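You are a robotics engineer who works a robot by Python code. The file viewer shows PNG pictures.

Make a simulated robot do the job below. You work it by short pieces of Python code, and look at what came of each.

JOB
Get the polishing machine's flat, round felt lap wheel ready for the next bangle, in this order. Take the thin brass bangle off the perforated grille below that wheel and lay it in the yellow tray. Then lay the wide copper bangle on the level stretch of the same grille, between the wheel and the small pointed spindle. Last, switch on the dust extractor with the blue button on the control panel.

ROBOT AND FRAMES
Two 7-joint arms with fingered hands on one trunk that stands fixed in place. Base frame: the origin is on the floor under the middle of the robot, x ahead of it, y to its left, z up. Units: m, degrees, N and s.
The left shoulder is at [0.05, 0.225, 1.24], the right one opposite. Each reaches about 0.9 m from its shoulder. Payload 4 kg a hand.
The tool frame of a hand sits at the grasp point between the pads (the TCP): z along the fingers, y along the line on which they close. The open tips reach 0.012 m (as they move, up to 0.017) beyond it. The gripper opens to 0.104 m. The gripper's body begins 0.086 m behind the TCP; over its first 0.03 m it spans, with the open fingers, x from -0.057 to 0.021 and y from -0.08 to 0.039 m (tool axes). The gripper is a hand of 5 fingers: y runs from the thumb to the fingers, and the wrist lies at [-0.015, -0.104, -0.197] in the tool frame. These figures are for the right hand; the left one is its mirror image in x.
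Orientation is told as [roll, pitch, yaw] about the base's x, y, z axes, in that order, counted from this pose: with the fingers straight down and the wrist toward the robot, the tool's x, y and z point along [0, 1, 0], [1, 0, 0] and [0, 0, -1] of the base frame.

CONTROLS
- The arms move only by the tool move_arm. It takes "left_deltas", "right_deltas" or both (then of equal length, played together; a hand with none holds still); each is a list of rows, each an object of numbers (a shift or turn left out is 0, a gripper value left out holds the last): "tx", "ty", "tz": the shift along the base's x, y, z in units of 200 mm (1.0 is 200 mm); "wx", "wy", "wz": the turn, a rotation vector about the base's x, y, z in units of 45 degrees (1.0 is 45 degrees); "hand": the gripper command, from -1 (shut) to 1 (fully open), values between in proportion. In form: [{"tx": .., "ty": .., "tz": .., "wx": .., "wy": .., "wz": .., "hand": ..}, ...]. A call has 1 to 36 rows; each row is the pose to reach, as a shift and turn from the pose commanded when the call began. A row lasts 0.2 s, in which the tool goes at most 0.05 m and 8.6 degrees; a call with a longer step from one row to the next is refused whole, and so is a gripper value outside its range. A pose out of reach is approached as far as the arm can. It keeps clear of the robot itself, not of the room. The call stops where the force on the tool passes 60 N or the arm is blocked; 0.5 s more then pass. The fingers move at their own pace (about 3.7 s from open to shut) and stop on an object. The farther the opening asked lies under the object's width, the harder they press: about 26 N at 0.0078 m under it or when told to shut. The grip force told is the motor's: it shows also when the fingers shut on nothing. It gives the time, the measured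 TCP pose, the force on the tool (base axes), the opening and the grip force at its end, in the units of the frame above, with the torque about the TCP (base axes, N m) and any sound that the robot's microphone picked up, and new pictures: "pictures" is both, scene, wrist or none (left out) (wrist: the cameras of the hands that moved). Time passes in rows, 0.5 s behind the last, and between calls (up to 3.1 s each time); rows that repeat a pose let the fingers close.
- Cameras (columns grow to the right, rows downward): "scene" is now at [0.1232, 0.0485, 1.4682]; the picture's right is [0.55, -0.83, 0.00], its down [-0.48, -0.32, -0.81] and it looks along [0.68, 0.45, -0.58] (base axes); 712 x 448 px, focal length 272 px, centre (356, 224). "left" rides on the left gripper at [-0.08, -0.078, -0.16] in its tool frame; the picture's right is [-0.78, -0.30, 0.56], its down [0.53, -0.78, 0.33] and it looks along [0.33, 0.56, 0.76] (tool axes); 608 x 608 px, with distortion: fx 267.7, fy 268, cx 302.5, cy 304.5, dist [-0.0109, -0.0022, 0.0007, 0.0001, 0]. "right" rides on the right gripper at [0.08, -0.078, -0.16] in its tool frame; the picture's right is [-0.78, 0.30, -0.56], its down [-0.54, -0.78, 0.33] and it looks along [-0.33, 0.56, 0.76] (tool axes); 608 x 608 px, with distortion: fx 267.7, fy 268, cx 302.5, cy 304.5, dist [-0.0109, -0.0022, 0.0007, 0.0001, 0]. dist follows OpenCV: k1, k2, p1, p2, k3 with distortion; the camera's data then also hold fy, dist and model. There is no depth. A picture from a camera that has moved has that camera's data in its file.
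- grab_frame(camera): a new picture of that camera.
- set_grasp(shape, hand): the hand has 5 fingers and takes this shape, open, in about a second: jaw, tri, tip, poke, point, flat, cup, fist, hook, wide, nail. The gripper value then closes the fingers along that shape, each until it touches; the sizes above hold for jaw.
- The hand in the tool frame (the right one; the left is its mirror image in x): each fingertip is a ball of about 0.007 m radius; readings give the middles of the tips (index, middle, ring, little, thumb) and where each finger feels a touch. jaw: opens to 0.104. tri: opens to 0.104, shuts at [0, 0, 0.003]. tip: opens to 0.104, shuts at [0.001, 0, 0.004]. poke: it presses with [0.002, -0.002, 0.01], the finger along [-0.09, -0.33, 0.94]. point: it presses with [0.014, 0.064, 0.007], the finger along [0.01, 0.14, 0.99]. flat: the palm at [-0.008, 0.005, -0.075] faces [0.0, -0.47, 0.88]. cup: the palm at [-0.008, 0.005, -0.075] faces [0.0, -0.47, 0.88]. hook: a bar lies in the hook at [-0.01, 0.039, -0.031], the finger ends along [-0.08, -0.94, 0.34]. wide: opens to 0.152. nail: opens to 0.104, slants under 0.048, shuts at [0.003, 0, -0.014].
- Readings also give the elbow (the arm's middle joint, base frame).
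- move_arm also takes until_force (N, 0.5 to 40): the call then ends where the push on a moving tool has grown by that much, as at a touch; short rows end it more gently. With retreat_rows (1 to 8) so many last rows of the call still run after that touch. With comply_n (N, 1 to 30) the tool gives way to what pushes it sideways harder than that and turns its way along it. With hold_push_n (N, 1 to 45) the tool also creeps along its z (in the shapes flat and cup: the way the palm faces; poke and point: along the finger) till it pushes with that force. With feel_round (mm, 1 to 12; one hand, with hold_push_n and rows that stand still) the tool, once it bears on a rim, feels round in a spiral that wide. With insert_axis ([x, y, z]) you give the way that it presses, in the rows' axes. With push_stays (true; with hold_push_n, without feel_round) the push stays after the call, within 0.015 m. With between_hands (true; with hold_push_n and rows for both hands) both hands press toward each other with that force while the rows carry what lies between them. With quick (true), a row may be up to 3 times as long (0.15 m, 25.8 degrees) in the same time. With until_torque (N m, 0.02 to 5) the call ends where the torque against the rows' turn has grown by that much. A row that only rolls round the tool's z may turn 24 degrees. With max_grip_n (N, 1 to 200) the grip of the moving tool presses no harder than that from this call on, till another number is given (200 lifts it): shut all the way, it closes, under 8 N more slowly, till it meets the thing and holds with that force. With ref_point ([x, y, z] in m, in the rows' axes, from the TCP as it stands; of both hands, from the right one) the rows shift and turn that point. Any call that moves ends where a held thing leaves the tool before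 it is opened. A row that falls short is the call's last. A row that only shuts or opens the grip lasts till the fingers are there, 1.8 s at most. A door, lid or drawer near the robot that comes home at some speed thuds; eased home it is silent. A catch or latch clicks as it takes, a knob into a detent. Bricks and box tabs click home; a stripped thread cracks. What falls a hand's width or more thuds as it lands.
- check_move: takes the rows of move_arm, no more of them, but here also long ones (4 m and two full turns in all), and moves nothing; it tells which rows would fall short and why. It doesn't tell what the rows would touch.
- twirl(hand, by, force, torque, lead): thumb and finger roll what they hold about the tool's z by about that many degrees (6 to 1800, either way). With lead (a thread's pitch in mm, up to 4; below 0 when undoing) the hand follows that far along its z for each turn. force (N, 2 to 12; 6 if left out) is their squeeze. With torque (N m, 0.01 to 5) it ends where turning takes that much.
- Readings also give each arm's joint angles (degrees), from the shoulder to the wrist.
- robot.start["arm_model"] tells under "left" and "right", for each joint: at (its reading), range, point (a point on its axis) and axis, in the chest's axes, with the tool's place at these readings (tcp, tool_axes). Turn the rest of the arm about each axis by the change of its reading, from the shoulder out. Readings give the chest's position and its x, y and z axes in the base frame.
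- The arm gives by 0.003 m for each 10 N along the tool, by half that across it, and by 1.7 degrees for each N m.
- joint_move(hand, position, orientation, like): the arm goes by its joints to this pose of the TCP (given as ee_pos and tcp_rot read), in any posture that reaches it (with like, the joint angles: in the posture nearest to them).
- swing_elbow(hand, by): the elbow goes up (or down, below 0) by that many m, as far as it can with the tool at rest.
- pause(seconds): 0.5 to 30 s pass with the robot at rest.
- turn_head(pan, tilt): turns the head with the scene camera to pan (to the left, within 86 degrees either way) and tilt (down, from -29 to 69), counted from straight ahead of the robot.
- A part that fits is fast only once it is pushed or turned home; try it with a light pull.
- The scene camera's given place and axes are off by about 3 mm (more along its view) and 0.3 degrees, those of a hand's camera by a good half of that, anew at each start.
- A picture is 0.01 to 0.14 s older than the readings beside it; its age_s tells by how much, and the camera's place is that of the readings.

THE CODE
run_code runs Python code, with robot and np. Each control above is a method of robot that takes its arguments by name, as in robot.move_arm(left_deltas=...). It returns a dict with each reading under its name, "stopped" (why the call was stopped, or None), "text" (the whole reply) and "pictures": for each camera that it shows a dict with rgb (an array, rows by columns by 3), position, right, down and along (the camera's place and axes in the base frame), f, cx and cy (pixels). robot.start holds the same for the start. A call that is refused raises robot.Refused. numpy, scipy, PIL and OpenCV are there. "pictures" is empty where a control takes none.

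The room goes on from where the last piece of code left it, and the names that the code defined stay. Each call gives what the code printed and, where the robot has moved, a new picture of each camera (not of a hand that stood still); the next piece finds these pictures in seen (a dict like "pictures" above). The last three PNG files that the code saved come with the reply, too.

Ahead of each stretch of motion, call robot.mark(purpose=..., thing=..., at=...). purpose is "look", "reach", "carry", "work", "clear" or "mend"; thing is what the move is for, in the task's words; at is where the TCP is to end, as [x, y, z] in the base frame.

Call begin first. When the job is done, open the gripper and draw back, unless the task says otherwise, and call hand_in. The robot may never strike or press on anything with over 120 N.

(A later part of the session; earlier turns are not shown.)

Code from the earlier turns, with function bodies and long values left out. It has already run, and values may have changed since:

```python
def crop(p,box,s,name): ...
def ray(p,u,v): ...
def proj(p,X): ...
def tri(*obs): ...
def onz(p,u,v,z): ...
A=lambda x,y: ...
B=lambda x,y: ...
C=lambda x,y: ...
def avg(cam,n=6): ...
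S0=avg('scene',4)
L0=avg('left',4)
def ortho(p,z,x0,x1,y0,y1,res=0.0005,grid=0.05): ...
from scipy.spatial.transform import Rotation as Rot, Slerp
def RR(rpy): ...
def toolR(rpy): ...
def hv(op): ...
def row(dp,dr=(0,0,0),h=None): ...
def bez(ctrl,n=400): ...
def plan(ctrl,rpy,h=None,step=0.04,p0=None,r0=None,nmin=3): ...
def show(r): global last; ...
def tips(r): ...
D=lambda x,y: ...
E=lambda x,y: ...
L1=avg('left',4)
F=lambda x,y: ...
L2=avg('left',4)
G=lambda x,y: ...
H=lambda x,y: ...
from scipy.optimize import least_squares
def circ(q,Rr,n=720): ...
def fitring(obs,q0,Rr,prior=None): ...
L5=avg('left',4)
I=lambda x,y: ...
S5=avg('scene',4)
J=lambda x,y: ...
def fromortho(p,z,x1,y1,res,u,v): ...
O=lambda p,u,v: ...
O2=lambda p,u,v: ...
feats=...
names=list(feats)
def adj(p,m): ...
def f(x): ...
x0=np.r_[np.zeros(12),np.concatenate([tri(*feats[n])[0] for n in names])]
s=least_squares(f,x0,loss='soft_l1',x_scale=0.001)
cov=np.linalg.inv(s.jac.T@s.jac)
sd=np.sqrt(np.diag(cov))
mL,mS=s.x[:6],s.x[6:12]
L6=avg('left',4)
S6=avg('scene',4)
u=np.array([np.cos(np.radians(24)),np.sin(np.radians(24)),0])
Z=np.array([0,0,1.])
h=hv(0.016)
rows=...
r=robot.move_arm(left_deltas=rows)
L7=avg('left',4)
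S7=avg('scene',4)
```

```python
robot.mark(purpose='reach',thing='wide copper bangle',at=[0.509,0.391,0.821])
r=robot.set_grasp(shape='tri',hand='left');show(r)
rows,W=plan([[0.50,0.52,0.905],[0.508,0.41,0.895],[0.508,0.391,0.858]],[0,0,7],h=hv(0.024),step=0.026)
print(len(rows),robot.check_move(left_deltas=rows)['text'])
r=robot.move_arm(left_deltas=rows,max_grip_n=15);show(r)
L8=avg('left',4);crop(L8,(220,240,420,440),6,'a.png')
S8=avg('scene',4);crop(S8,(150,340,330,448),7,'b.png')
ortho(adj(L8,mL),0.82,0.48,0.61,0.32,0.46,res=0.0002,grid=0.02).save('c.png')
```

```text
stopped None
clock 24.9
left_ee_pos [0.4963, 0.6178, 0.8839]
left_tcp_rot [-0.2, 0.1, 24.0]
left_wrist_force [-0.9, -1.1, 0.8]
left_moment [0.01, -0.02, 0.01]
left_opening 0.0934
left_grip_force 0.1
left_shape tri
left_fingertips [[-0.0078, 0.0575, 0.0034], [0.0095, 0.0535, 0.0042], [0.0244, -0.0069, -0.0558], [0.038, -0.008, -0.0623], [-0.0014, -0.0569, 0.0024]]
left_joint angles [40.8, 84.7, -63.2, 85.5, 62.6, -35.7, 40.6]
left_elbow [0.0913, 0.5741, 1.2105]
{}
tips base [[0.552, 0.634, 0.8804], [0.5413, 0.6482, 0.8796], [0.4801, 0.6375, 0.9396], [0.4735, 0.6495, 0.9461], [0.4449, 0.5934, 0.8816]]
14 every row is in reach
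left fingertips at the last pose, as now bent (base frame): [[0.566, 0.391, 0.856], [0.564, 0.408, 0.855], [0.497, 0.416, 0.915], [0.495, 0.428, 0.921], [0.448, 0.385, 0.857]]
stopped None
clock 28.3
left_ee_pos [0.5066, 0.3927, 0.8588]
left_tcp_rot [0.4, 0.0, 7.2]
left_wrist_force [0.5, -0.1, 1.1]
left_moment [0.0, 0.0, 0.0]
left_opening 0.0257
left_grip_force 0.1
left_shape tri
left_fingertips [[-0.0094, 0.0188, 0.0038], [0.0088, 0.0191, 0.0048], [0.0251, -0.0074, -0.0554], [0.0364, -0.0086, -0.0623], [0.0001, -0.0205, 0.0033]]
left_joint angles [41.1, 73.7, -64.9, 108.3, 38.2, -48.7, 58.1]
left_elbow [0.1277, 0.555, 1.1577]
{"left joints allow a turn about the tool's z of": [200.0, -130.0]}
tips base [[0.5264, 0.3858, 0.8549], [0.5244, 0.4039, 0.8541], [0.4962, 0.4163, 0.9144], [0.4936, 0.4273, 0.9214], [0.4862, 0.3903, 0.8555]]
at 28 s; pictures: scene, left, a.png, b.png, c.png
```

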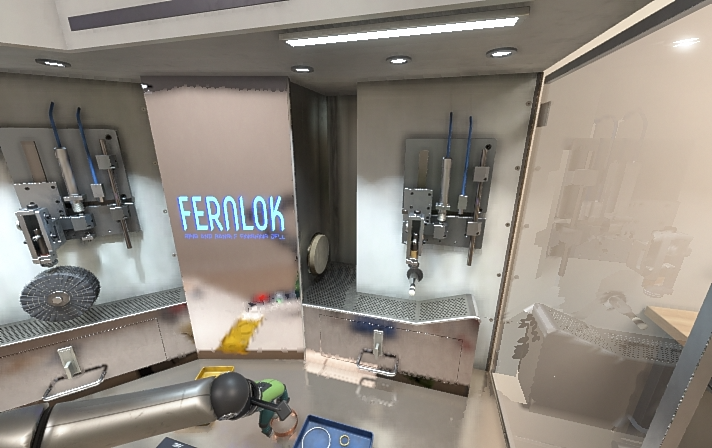

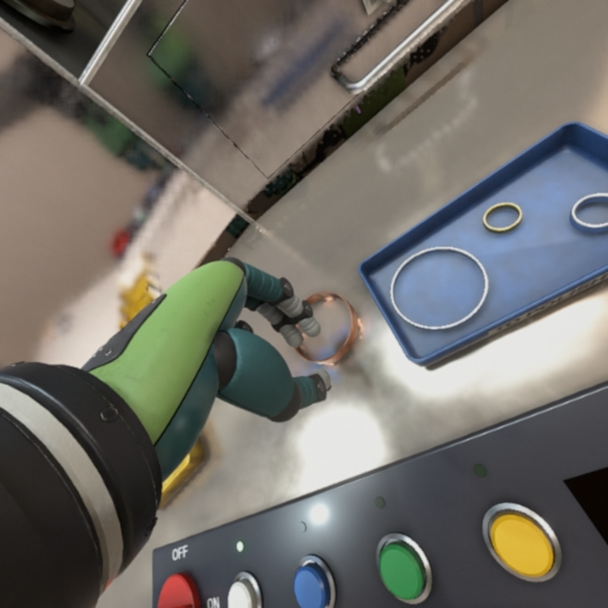

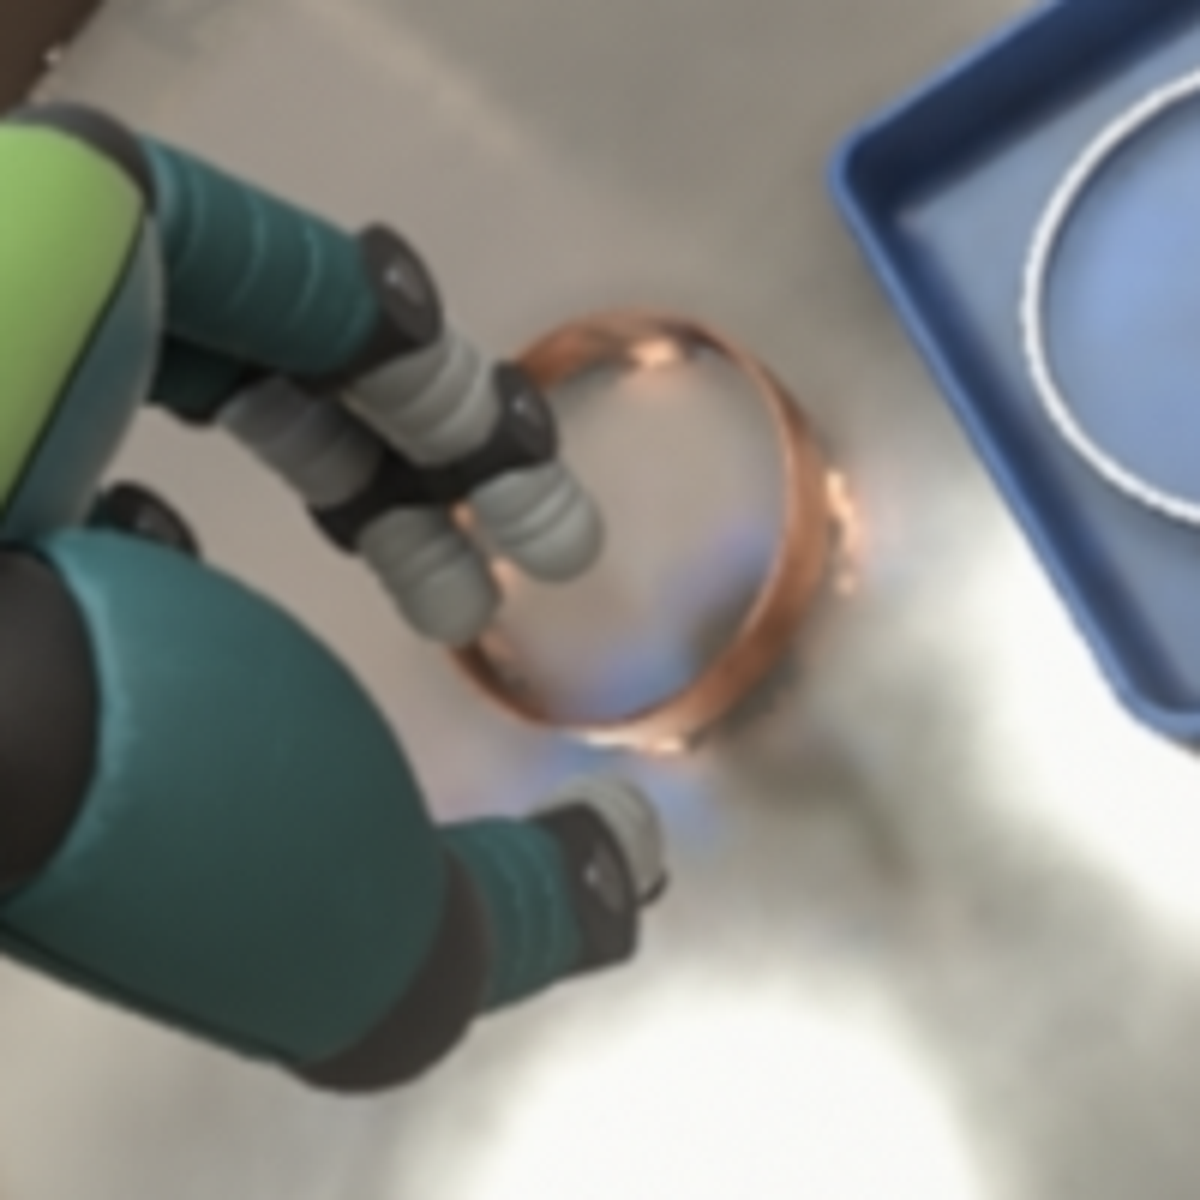

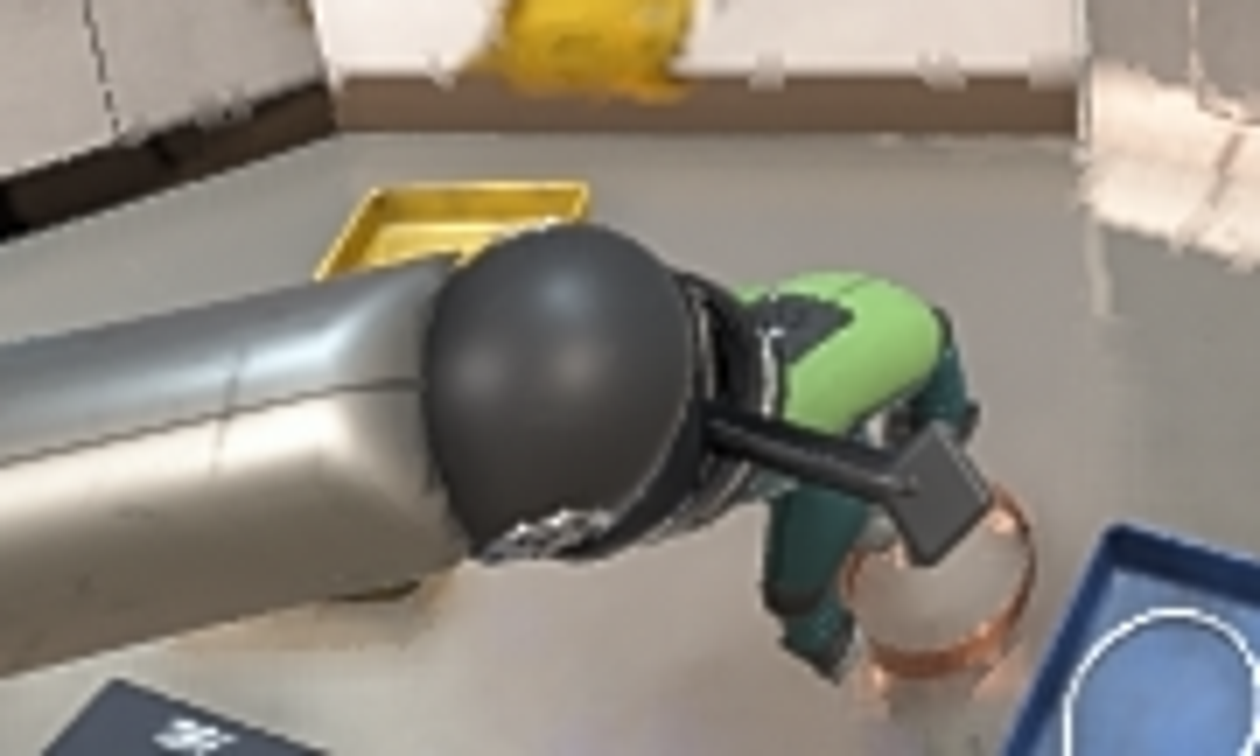

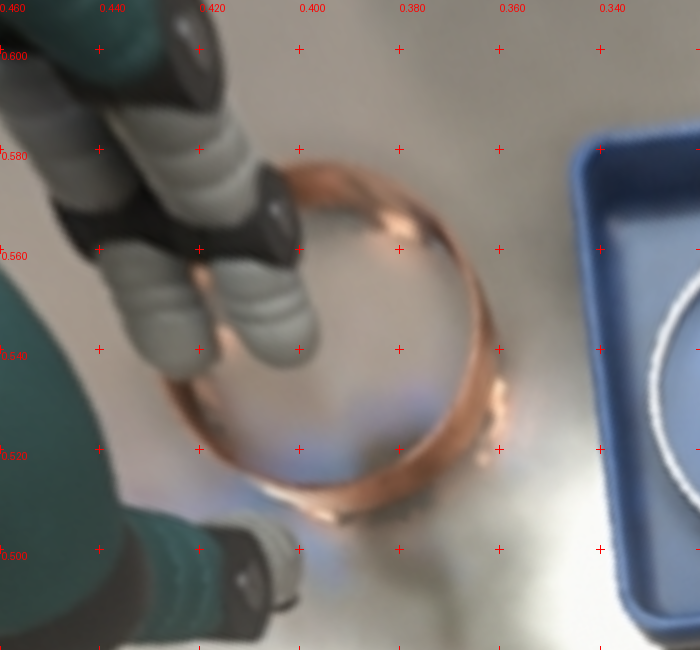

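```python
robot.mark(purpose='reach',thing='wide copper bangle',at=[0.5135,0.3932,0.822])
rows,W=plan([[0.5135,0.3932,0.85],[0.5135,0.3932,0.831]],[0,0,7],step=0.018)
r=robot.move_arm(left_deltas=rows);show(r)
r=robot.move_arm(left_deltas=[row([0,0,-0.002*i]) for i in range(1,8)],until_force=2);show(r)
L9=avg('left',4);crop(L9,(220,240,420,440),6,'a.png')
```

```text
stopped None
clock 29.4
left_ee_pos [0.5137, 0.3917, 0.8298]
left_tcp_rot [-0.3, 0.0, 7.0]
left_wrist_force [0.2, 0.2, 0.4]
left_moment [0.01, 0.02, 0.0]
left_opening 0.0257
left_grip_force 0.1
left_shape tri
left_fingertips [[-0.0094, 0.0188, 0.0038], [0.0088, 0.0191, 0.0048], [0.0251, -0.0074, -0.0554], [0.0364, -0.0086, -0.0623], [0.0001, -0.0205, 0.0033]]
left_joint angles [39.2, 70.9, -65.5, 104.2, 35.8, -45.8, 58.6]
left_elbow [0.1398, 0.5525, 1.143]
{"left joints allow a turn about the tool's z of": [20.0, -140.0]}
tips base [[0.5335, 0.3846, 0.826], [0.5316, 0.4027, 0.825], [0.5033, 0.416, 0.8851], [0.5007, 0.4271, 0.8919], [0.4933, 0.3893, 0.8265]]
stopped stopped in row 5 (left hand): the force on the tool changed by as much as was asked; the commanded pose now lies on the row's line, as far along as the tool got
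clock 30.9
left_ee_pos [0.5141, 0.3935, 0.824]
left_tcp_rot [-0.3, -0.1, 7.0]
left_wrist_force [-0.2, 0.9, 1.1]
left_moment [0.02, -0.06, 0.01]
left_opening 0.0249
left_grip_force 0.1
left_shape tri
left_fingertips [[-0.0094, 0.0188, 0.0038], [0.0088, 0.0191, 0.0048], [0.0251, -0.0074, -0.0554], [0.0364, -0.0086, -0.0623], [0.0001, -0.0205, 0.0033]]
left_joint angles [38.7, 70.4, -65.5, 103.3, 35.2, -45.0, 58.8]
left_elbow [0.1409, 0.5486, 1.1393]
{'left_touch': [None, [0.0131, 0.0166, 0.0123], None, None, None], "left joints allow a turn about the tool's z of": [20.0, -140.0], 'stopped in row 5 (left hand)': "the force on the tool changed by as much as was asked; the commanded pose now lies on the row's line, as far along as the tool got"}
tips base [[0.5339, 0.3864, 0.8203], [0.532, 0.4045, 0.8192], [0.5036, 0.4178, 0.8793], [0.501, 0.4289, 0.8861], [0.4937, 0.3911, 0.8207]]
at 31 s; pictures: scene, left, a.png
```

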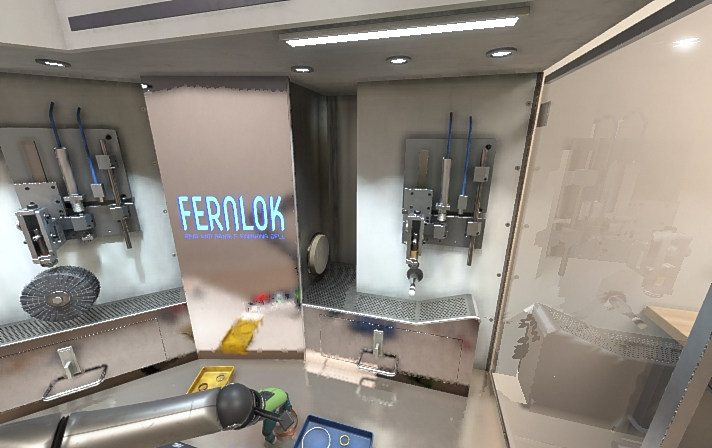

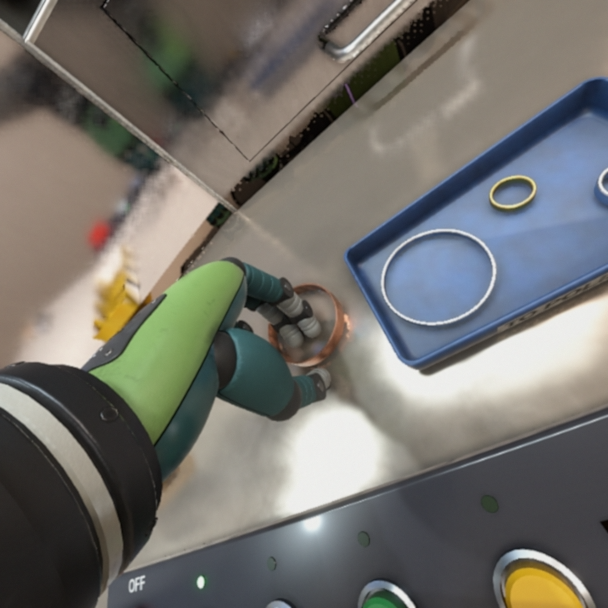

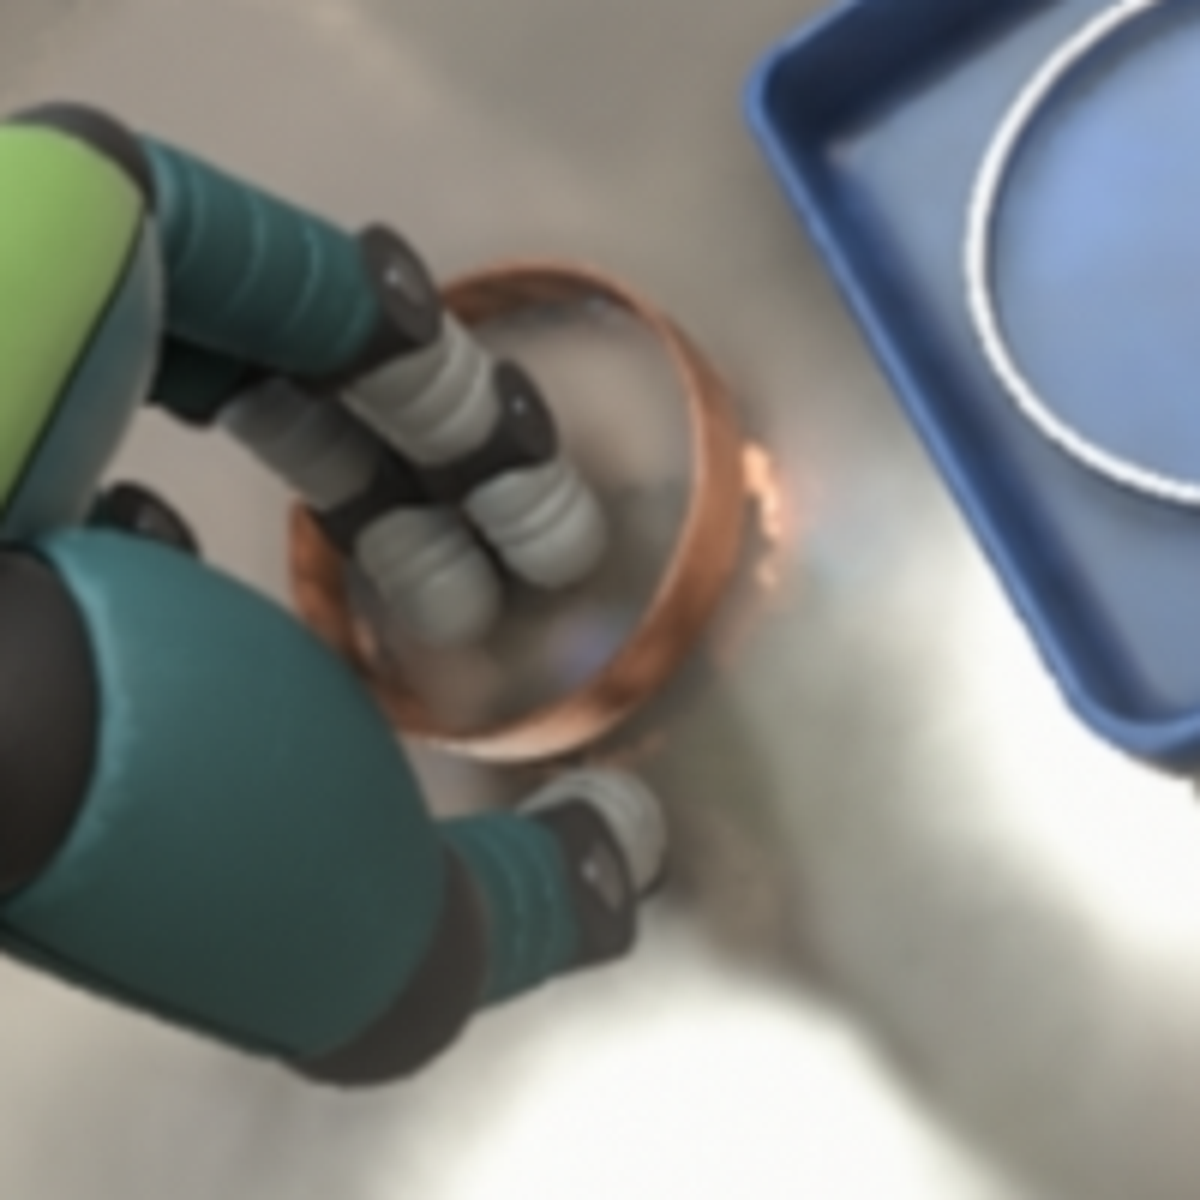

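```python
r=robot.move_arm(left_deltas=[row([-0.001,0,0.0003],h=-1)]*5,max_grip_n=14);show(r)
L10=avg('left',4);crop(L10,(220,240,420,440),6,'a.png')
```

```text
stopped None
clock 32.4
left_ee_pos [0.5125, 0.3914, 0.8242]
left_tcp_rot [-0.3, 0.0, 7.0]
left_wrist_force [-0.3, -0.1, -0.5]
left_moment [0.02, -0.02, -0.01]
left_opening 0.0022
left_grip_force 9.5
left_shape tri
left_fingertips [[-0.0095, 0.0065, 0.0037], [0.0091, 0.0039, 0.0036], [0.0247, -0.0076, -0.0562], [0.0354, -0.0078, -0.063], [-0.0005, -0.0083, 0.0018]]
left_joint angles [38.5, 70.7, -65.5, 103.7, 35.0, -45.0, 59.1]
left_elbow [0.1381, 0.5494, 1.1418]
{'left_mean force': [0.01, 0.07, 0.85], 'left_touch': [[-0.0108, 0.0004, 0.004], [0.0096, -0.0017, 0.004], None, None, [-0.0006, -0.0038, 0.0018]], 'right_mean force': [-0.34, -0.08, -0.03], "left joints allow a turn about the tool's z of": [20.0, -140.0]}
tips base [[0.5201, 0.3827, 0.8205], [0.5153, 0.4009, 0.8206], [0.5019, 0.4153, 0.8803], [0.5004, 0.4259, 0.887], [0.5043, 0.3899, 0.8224]]
at 32 s; pictures: scene, left, a.png
```

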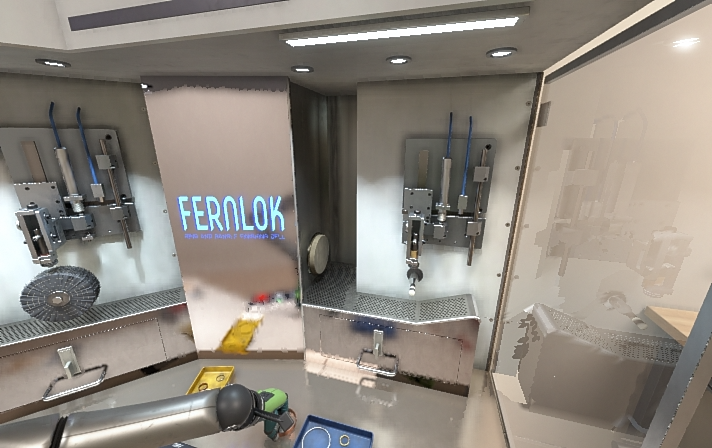

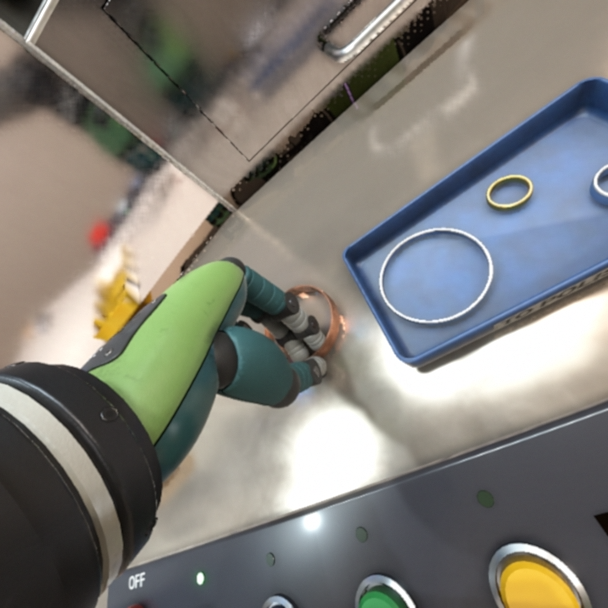

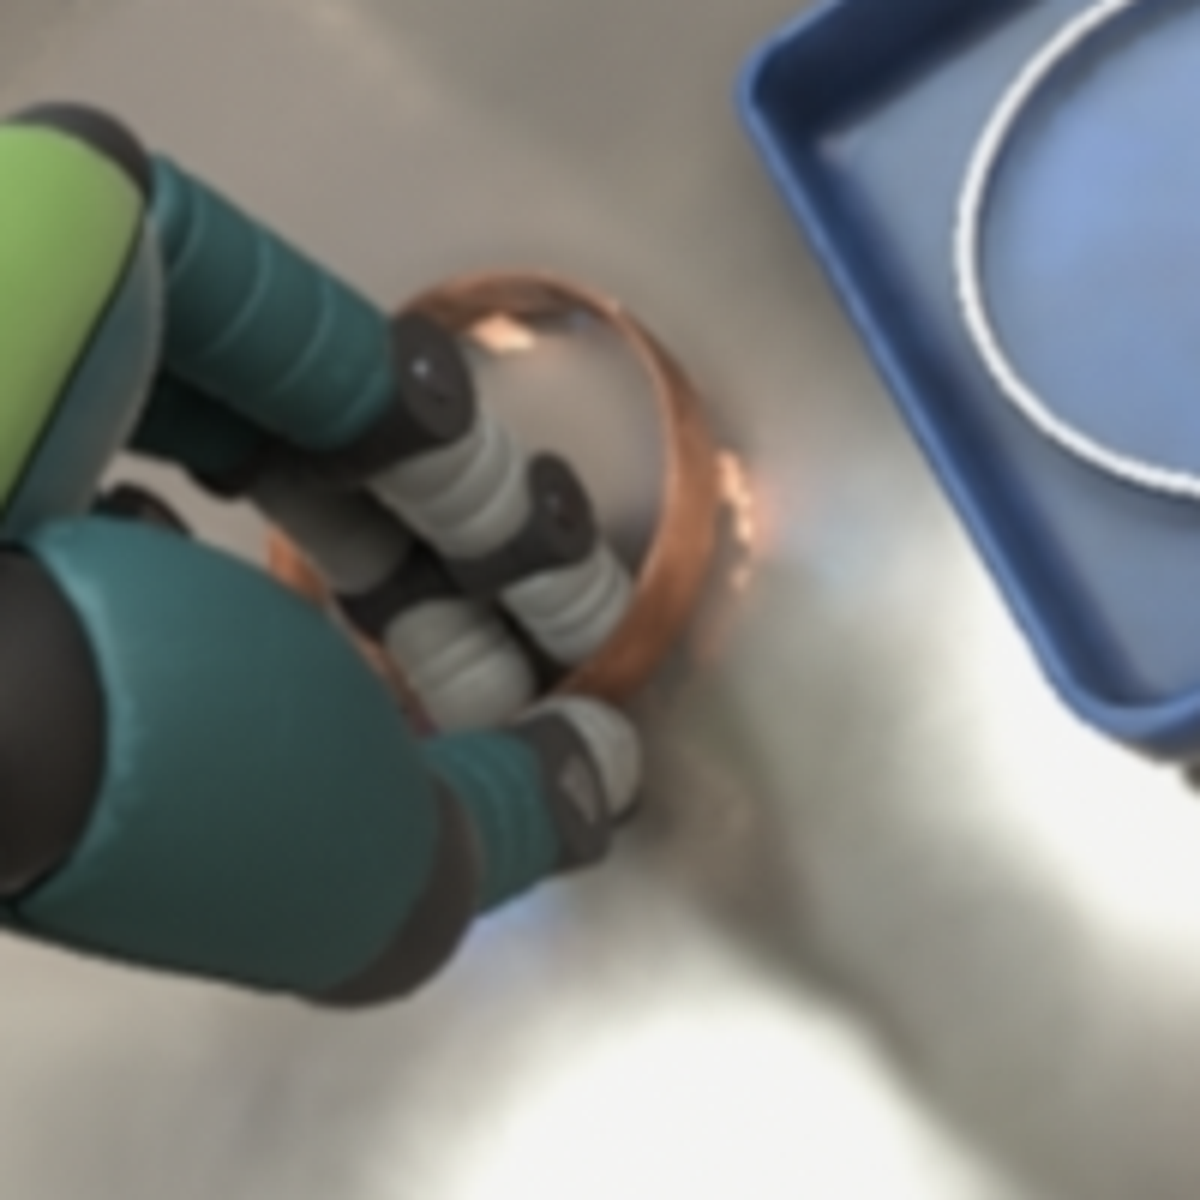

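```python
robot.mark(purpose='carry',thing='wide copper bangle',at=[0.79,0.275,1.03])
r=robot.move_arm(left_deltas=[row([0,0,z]) for z in (0.003,0.010,0.020,0.032,0.04)]);show(r)
L11=avg('left',4);crop(L11,(220,240,420,440),6,'a.png')
S11=avg('scene',4);crop(S11,(200,350,340,448),8,'b.png')
a=lambda o:(adj(o[0],mL if 'dist' in o[0] else mS),o[1],o[2])
print('wheel face',tri(a(F(275,570)),a(A(243,273))))
print('spindle base',tri(a(F(1030,55)),a(A(734,417))))
ortho(adj(L1,mL),1.017,0.72,0.92,0.1,0.48,res=0.0003,grid=0.02).save('c.png')
```

```text
stopped None
clock 33.9
left_ee_pos [0.5125, 0.3917, 0.8639]
left_tcp_rot [-0.3, 0.0, 7.0]
left_wrist_force [-0.8, 0.2, -0.6]
left_moment [-0.02, 0.0, 0.0]
left_opening 0.0018
left_grip_force 9.7
left_shape tri
left_fingertips [[-0.0083, 0.0057, 0.0032], [0.0091, 0.0039, 0.0036], [0.0247, -0.0058, -0.0642], [0.0375, -0.006, -0.0706], [-0.0014, -0.0081, 0.0018]]
left_joint angles [41.0, 73.4, -63.7, 107.8, 39.5, -48.8, 56.8]
left_elbow [0.1352, 0.5558, 1.157]
{'left_touch': [[-0.0098, 0.0018, 0.0035], [0.0089, -0.0007, 0.0027], None, None, [-0.0008, -0.0035, 0.0028]], "left joints allow a turn about the tool's z of": [200.0, -140.0]}
tips base [[0.5192, 0.3841, 0.8607], [0.5153, 0.4012, 0.8603], [0.5037, 0.4158, 0.928], [0.5019, 0.4286, 0.9343], [0.5046, 0.3893, 0.8621]]
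wheel face (array([0.878 , 0.466 , 1.1301]), [0.0032, 0.0032])
spindle base (array([0.8974, 0.1541, 1.1019]), [0.0023, 0.0023])
at 34 s; pictures: scene, left, a.png, b.png, c.png
```

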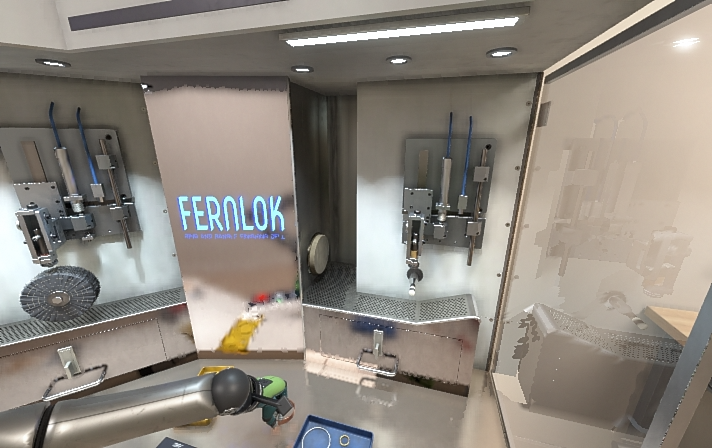

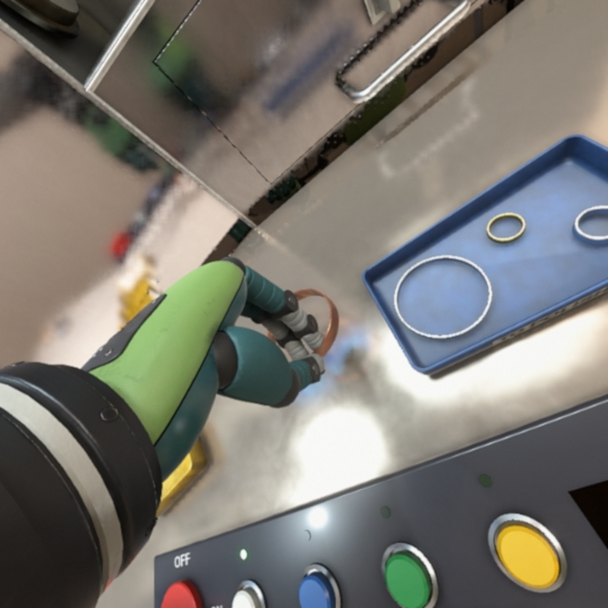

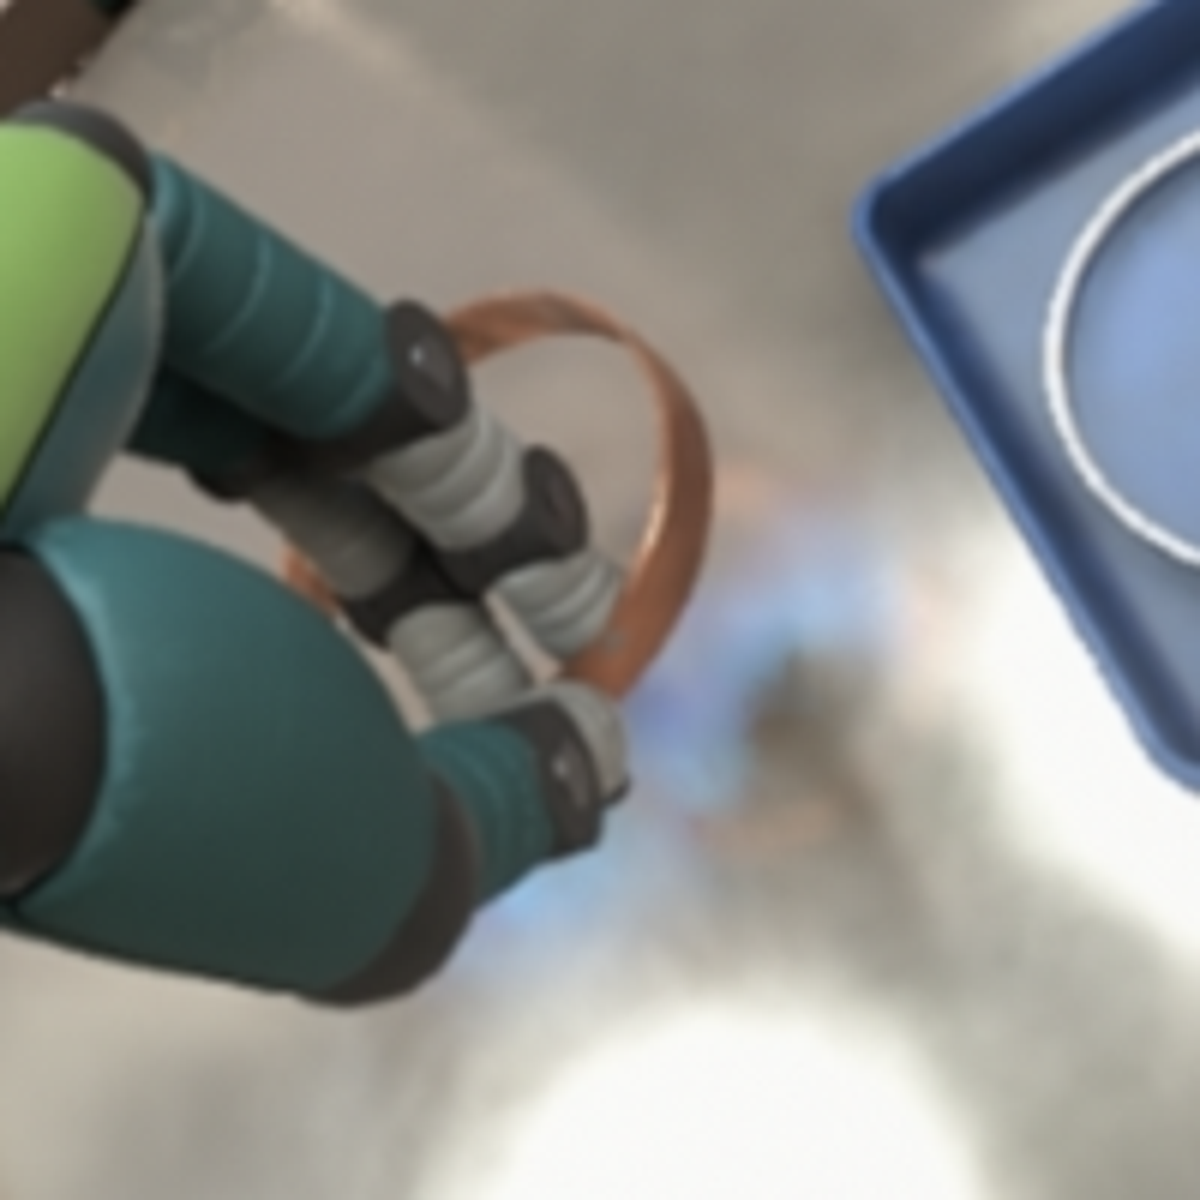

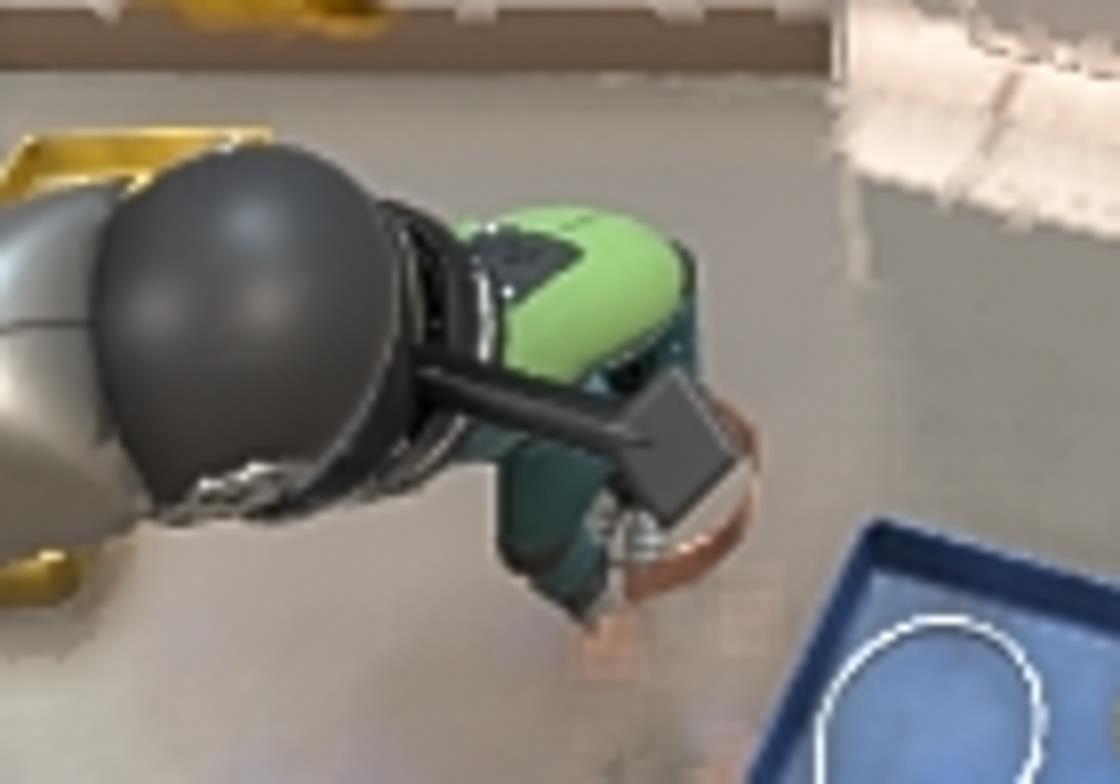

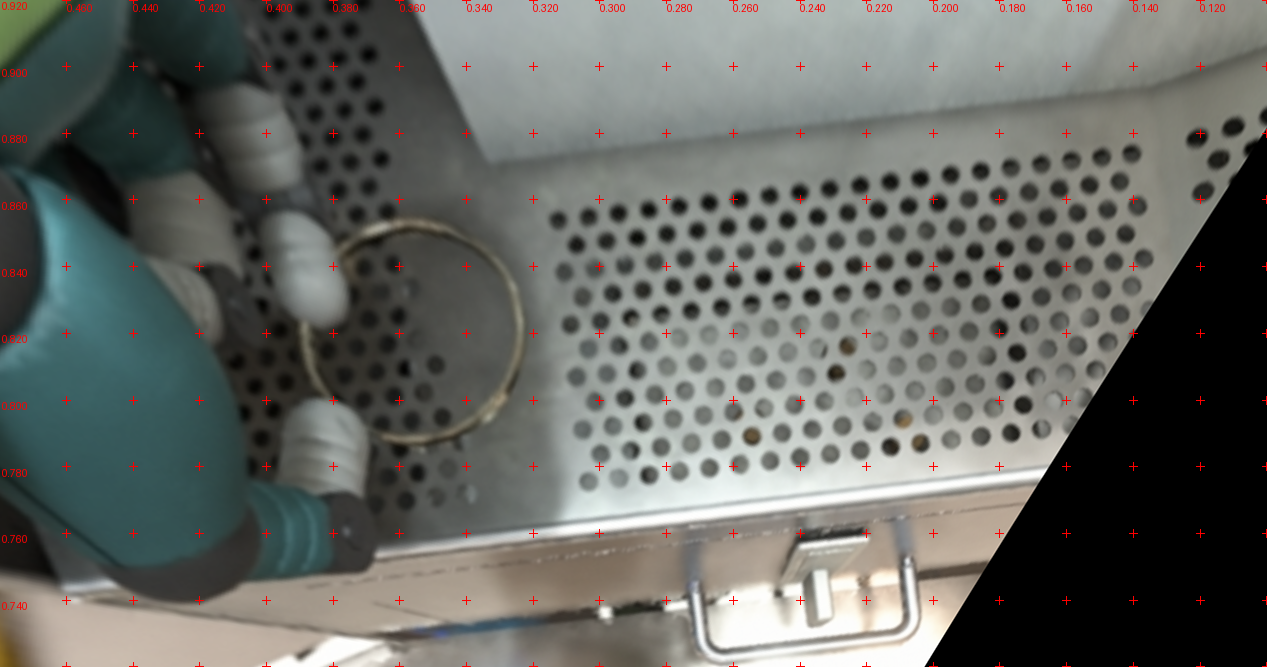

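```python
robot.mark(purpose='carry',thing='wide copper bangle',at=[0.7915,0.266,1.032])
rows,W=plan([[0.52,0.37,1.06],[0.63,0.28,1.12],[0.785,0.266,1.10],[0.790,0.266,1.058]],[0,0,7],step=0.035)
ok=all(p[2]>1.055 for p in W if p[0]+0.07>0.71)
c=robot.check_move(left_deltas=rows)['text'];print(W.round(3),ok,c)
if ok and 'every row is in reach' in c:
    r=robot.move_arm(left_deltas=rows);show(r)
    L12=avg('left',4);crop(L12,(200,200,440,440),5,'a.png')
    S12=avg('scene',4);crop(S12,(310,220,440,330),8,'b.png')
```

```text
[[0.513 0.391 0.867]
 [0.513 0.39  0.876]
 [0.514 0.388 0.891]
 [0.517 0.385 0.91 ]
 [0.521 0.38  0.933]
 [0.528 0.373 0.958]
 [0.538 0.364 0.984]
 [0.553 0.354 1.01 ]
 [0.572 0.341 1.034]
 [0.595 0.328 1.055]
 [0.621 0.315 1.071]
 [0.649 0.303 1.082]
 [0.678 0.292 1.088]
 [0.706 0.283 1.091]
 [0.732 0.276 1.089]
 [0.755 0.271 1.085]
 [0.773 0.268 1.078]
 [0.784 0.266 1.069]
 [0.789 0.266 1.061]
 [0.79  0.266 1.058]] True every row is in reach
left fingertips at the last pose, as now bent (base frame): [[0.797, 0.259, 1.054], [0.793, 0.276, 1.054], [0.782, 0.291, 1.123], [0.78, 0.303, 1.128], [0.782, 0.265, 1.056]]
stopped None
clock 38.3
left_ee_pos [0.7904, 0.2679, 1.0594]
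left_tcp_rot [-0.2, 0.1, 6.7]
left_wrist_force [-0.3, 0.0, 0.0]
left_moment [0.01, 0.01, 0.03]
left_opening 0.0018
left_grip_force 10.0
left_shape tri
left_fingertips [[-0.0082, 0.0064, 0.0023], [0.0091, 0.0039, 0.0036], [0.0248, -0.004, -0.0661], [0.0369, -0.0061, -0.0705], [-0.0001, -0.0082, 0.0021]]
left_joint angles [79.8, 24.8, -59.5, 48.4, 49.7, -68.9, 26.2]
left_elbow [0.3709, 0.354, 1.1934]
{'left_touch': [[-0.0089, 0.0014, 0.0019], [0.0102, -0.0013, 0.0034], None, None, [-0.0016, -0.0029, 0.0028]], "left joints allow a turn about the tool's z of": [40.0, -50.0]}
tips base [[0.7977, 0.2605, 1.0571], [0.7932, 0.2774, 1.0558], [0.7836, 0.2923, 1.1254], [0.7801, 0.3041, 1.1298], [0.7823, 0.2668, 1.0573]]
at 38 s; pictures: scene, left, a.png, b.png
```

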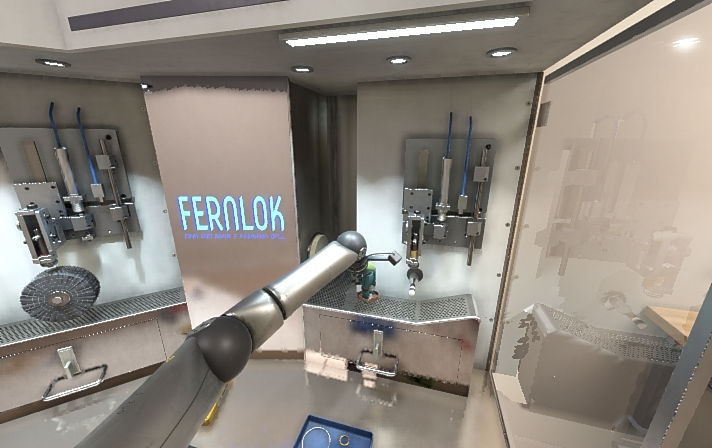

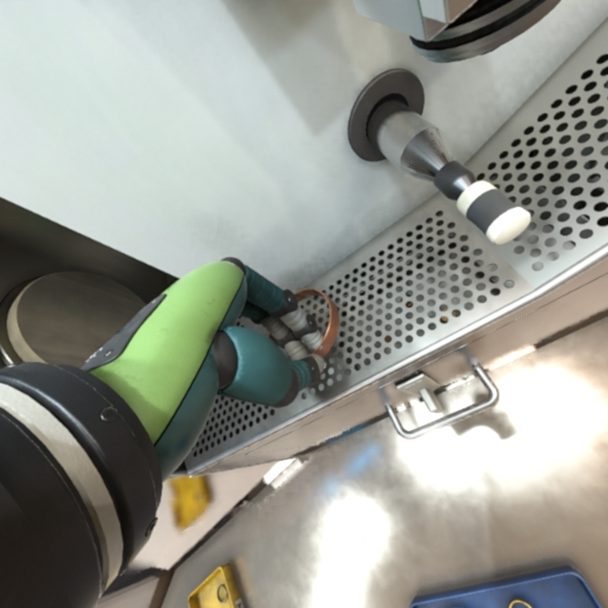

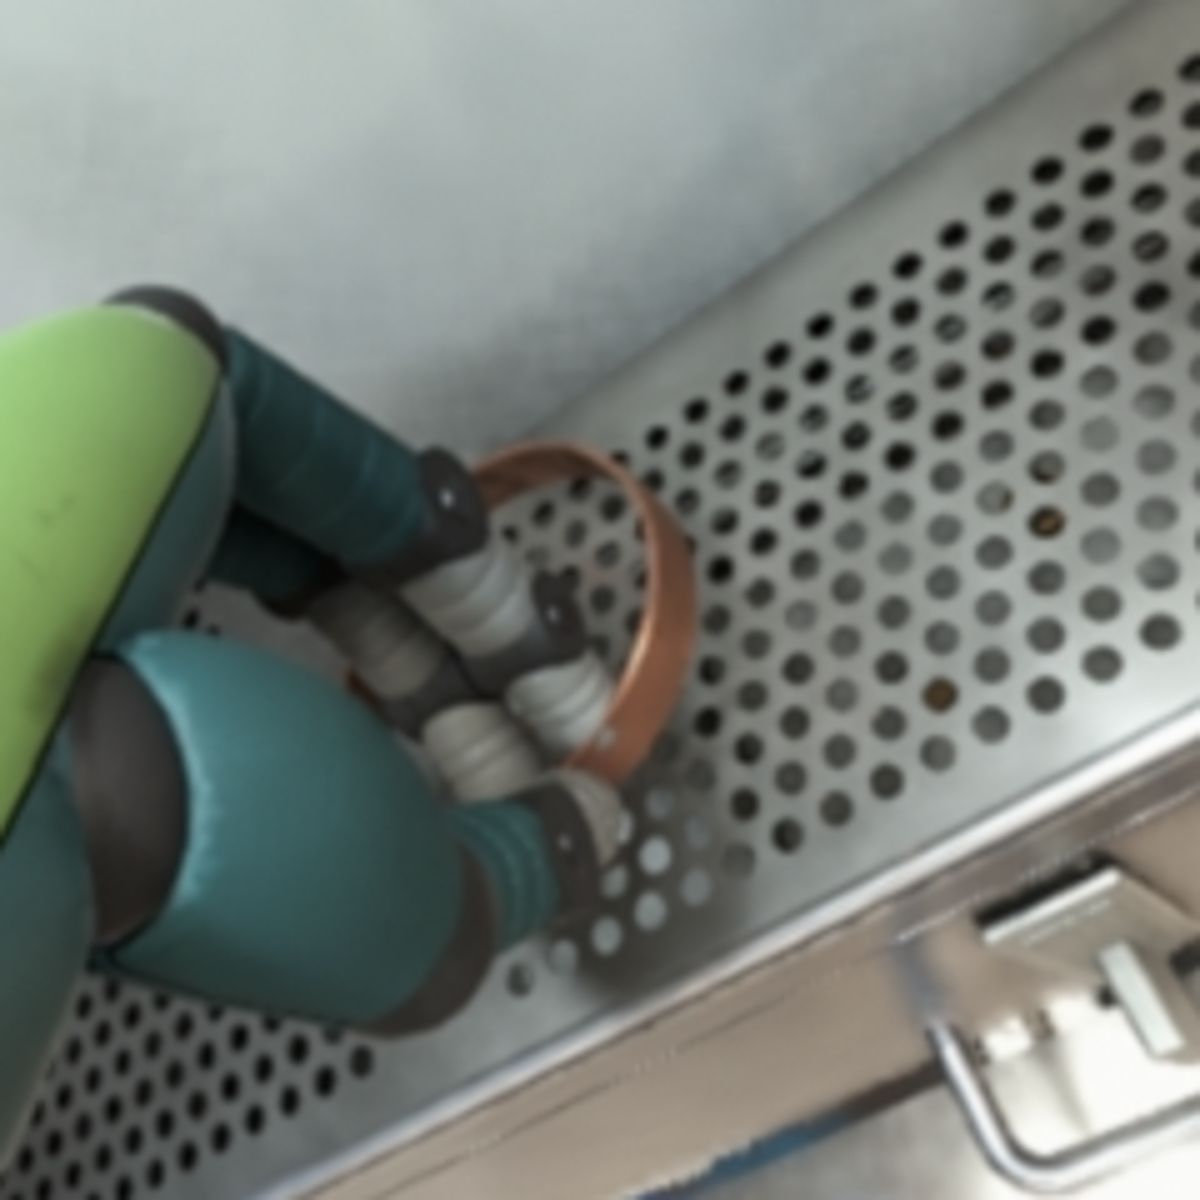

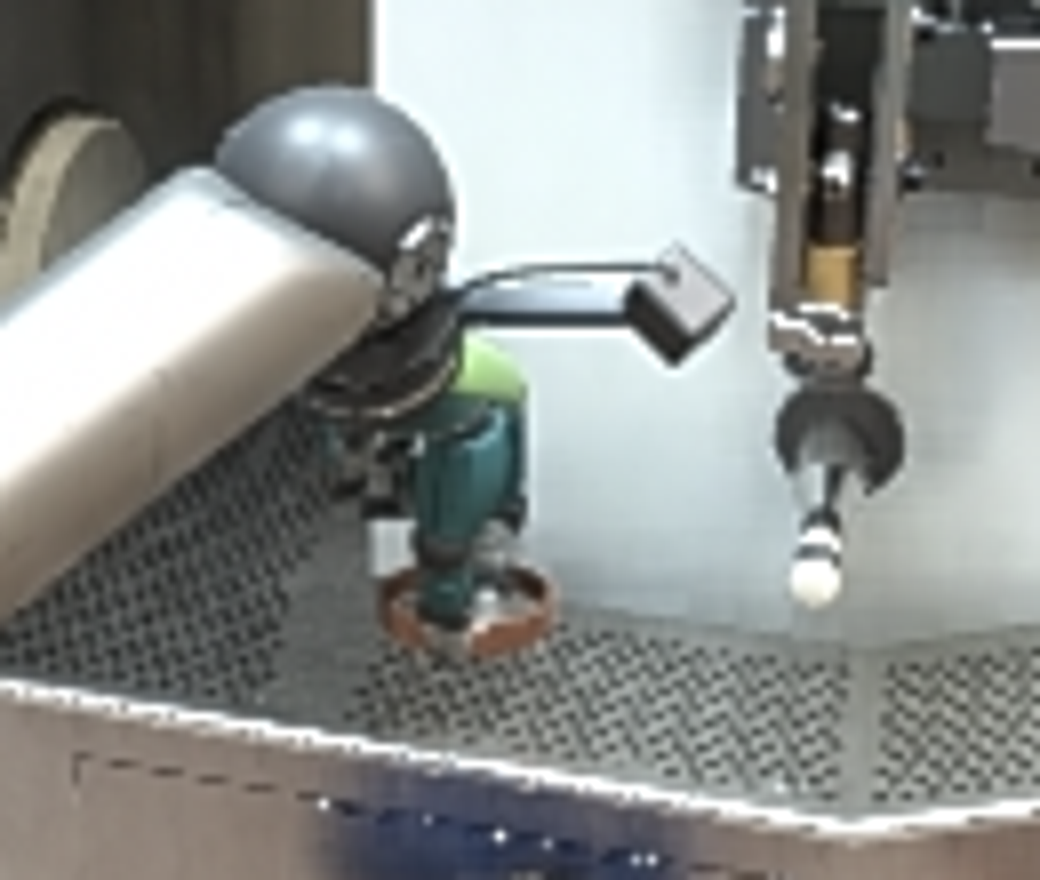

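```python
rows=[row([0.001*min(1,i/3),0,-z]) for i,z in enumerate([0.004,0.009,0.014,0.018,0.021,0.023,0.025,0.027,0.029,0.031,0.033,0.035],1)]
r=robot.move_arm(left_deltas=rows,until_force=2.5);show(r)
L13=avg('left',4);crop(L13,(200,200,440,440),5,'a.png')
S13=avg('scene',4);crop(S13,(310,220,440,330),8,'b.png')
```

```text
stopped stopped in row 10 (left hand): the force on the tool changed by as much as was asked; the commanded pose now lies on the row's line, as far along as the tool got
clock 40.7
left_ee_pos [0.7922, 0.267, 1.0337]
left_tcp_rot [-0.2, 0.1, 6.7]
left_wrist_force [0.1, 0.5, 1.0]
left_moment [0.01, -0.01, -0.04]
left_opening 0.0002
left_grip_force 12.1
left_shape tri
left_fingertips [[-0.0075, 0.0063, 0.0042], [0.0076, 0.0026, 0.0043], [0.0248, -0.004, -0.0661], [0.0369, -0.0061, -0.0705], [-0.0001, -0.0091, 0.0036]]
left_joint angles [77.6, 24.4, -59.4, 47.8, 48.7, -66.6, 26.5]
left_elbow [0.3709, 0.3541, 1.1822]
{'left_touch': [[-0.0094, 0.001, 0.0048], [0.0083, -0.0007, 0.0045], None, None, [-0.0009, -0.0027, 0.0031]], "left joints allow a turn about the tool's z of": [40.0, -50.0], 'stopped in row 10 (left hand)': "the force on the tool changed by as much as was asked; the commanded pose now lies on the row's line, as far along as the tool got"}
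tips base [[0.7993, 0.2603, 1.0295], [0.7939, 0.2748, 1.0294], [0.7854, 0.2914, 1.0997], [0.7819, 0.3032, 1.1041], [0.7832, 0.2658, 1.0301]]
at 41 s; pictures: scene, left, a.png, b.png
```

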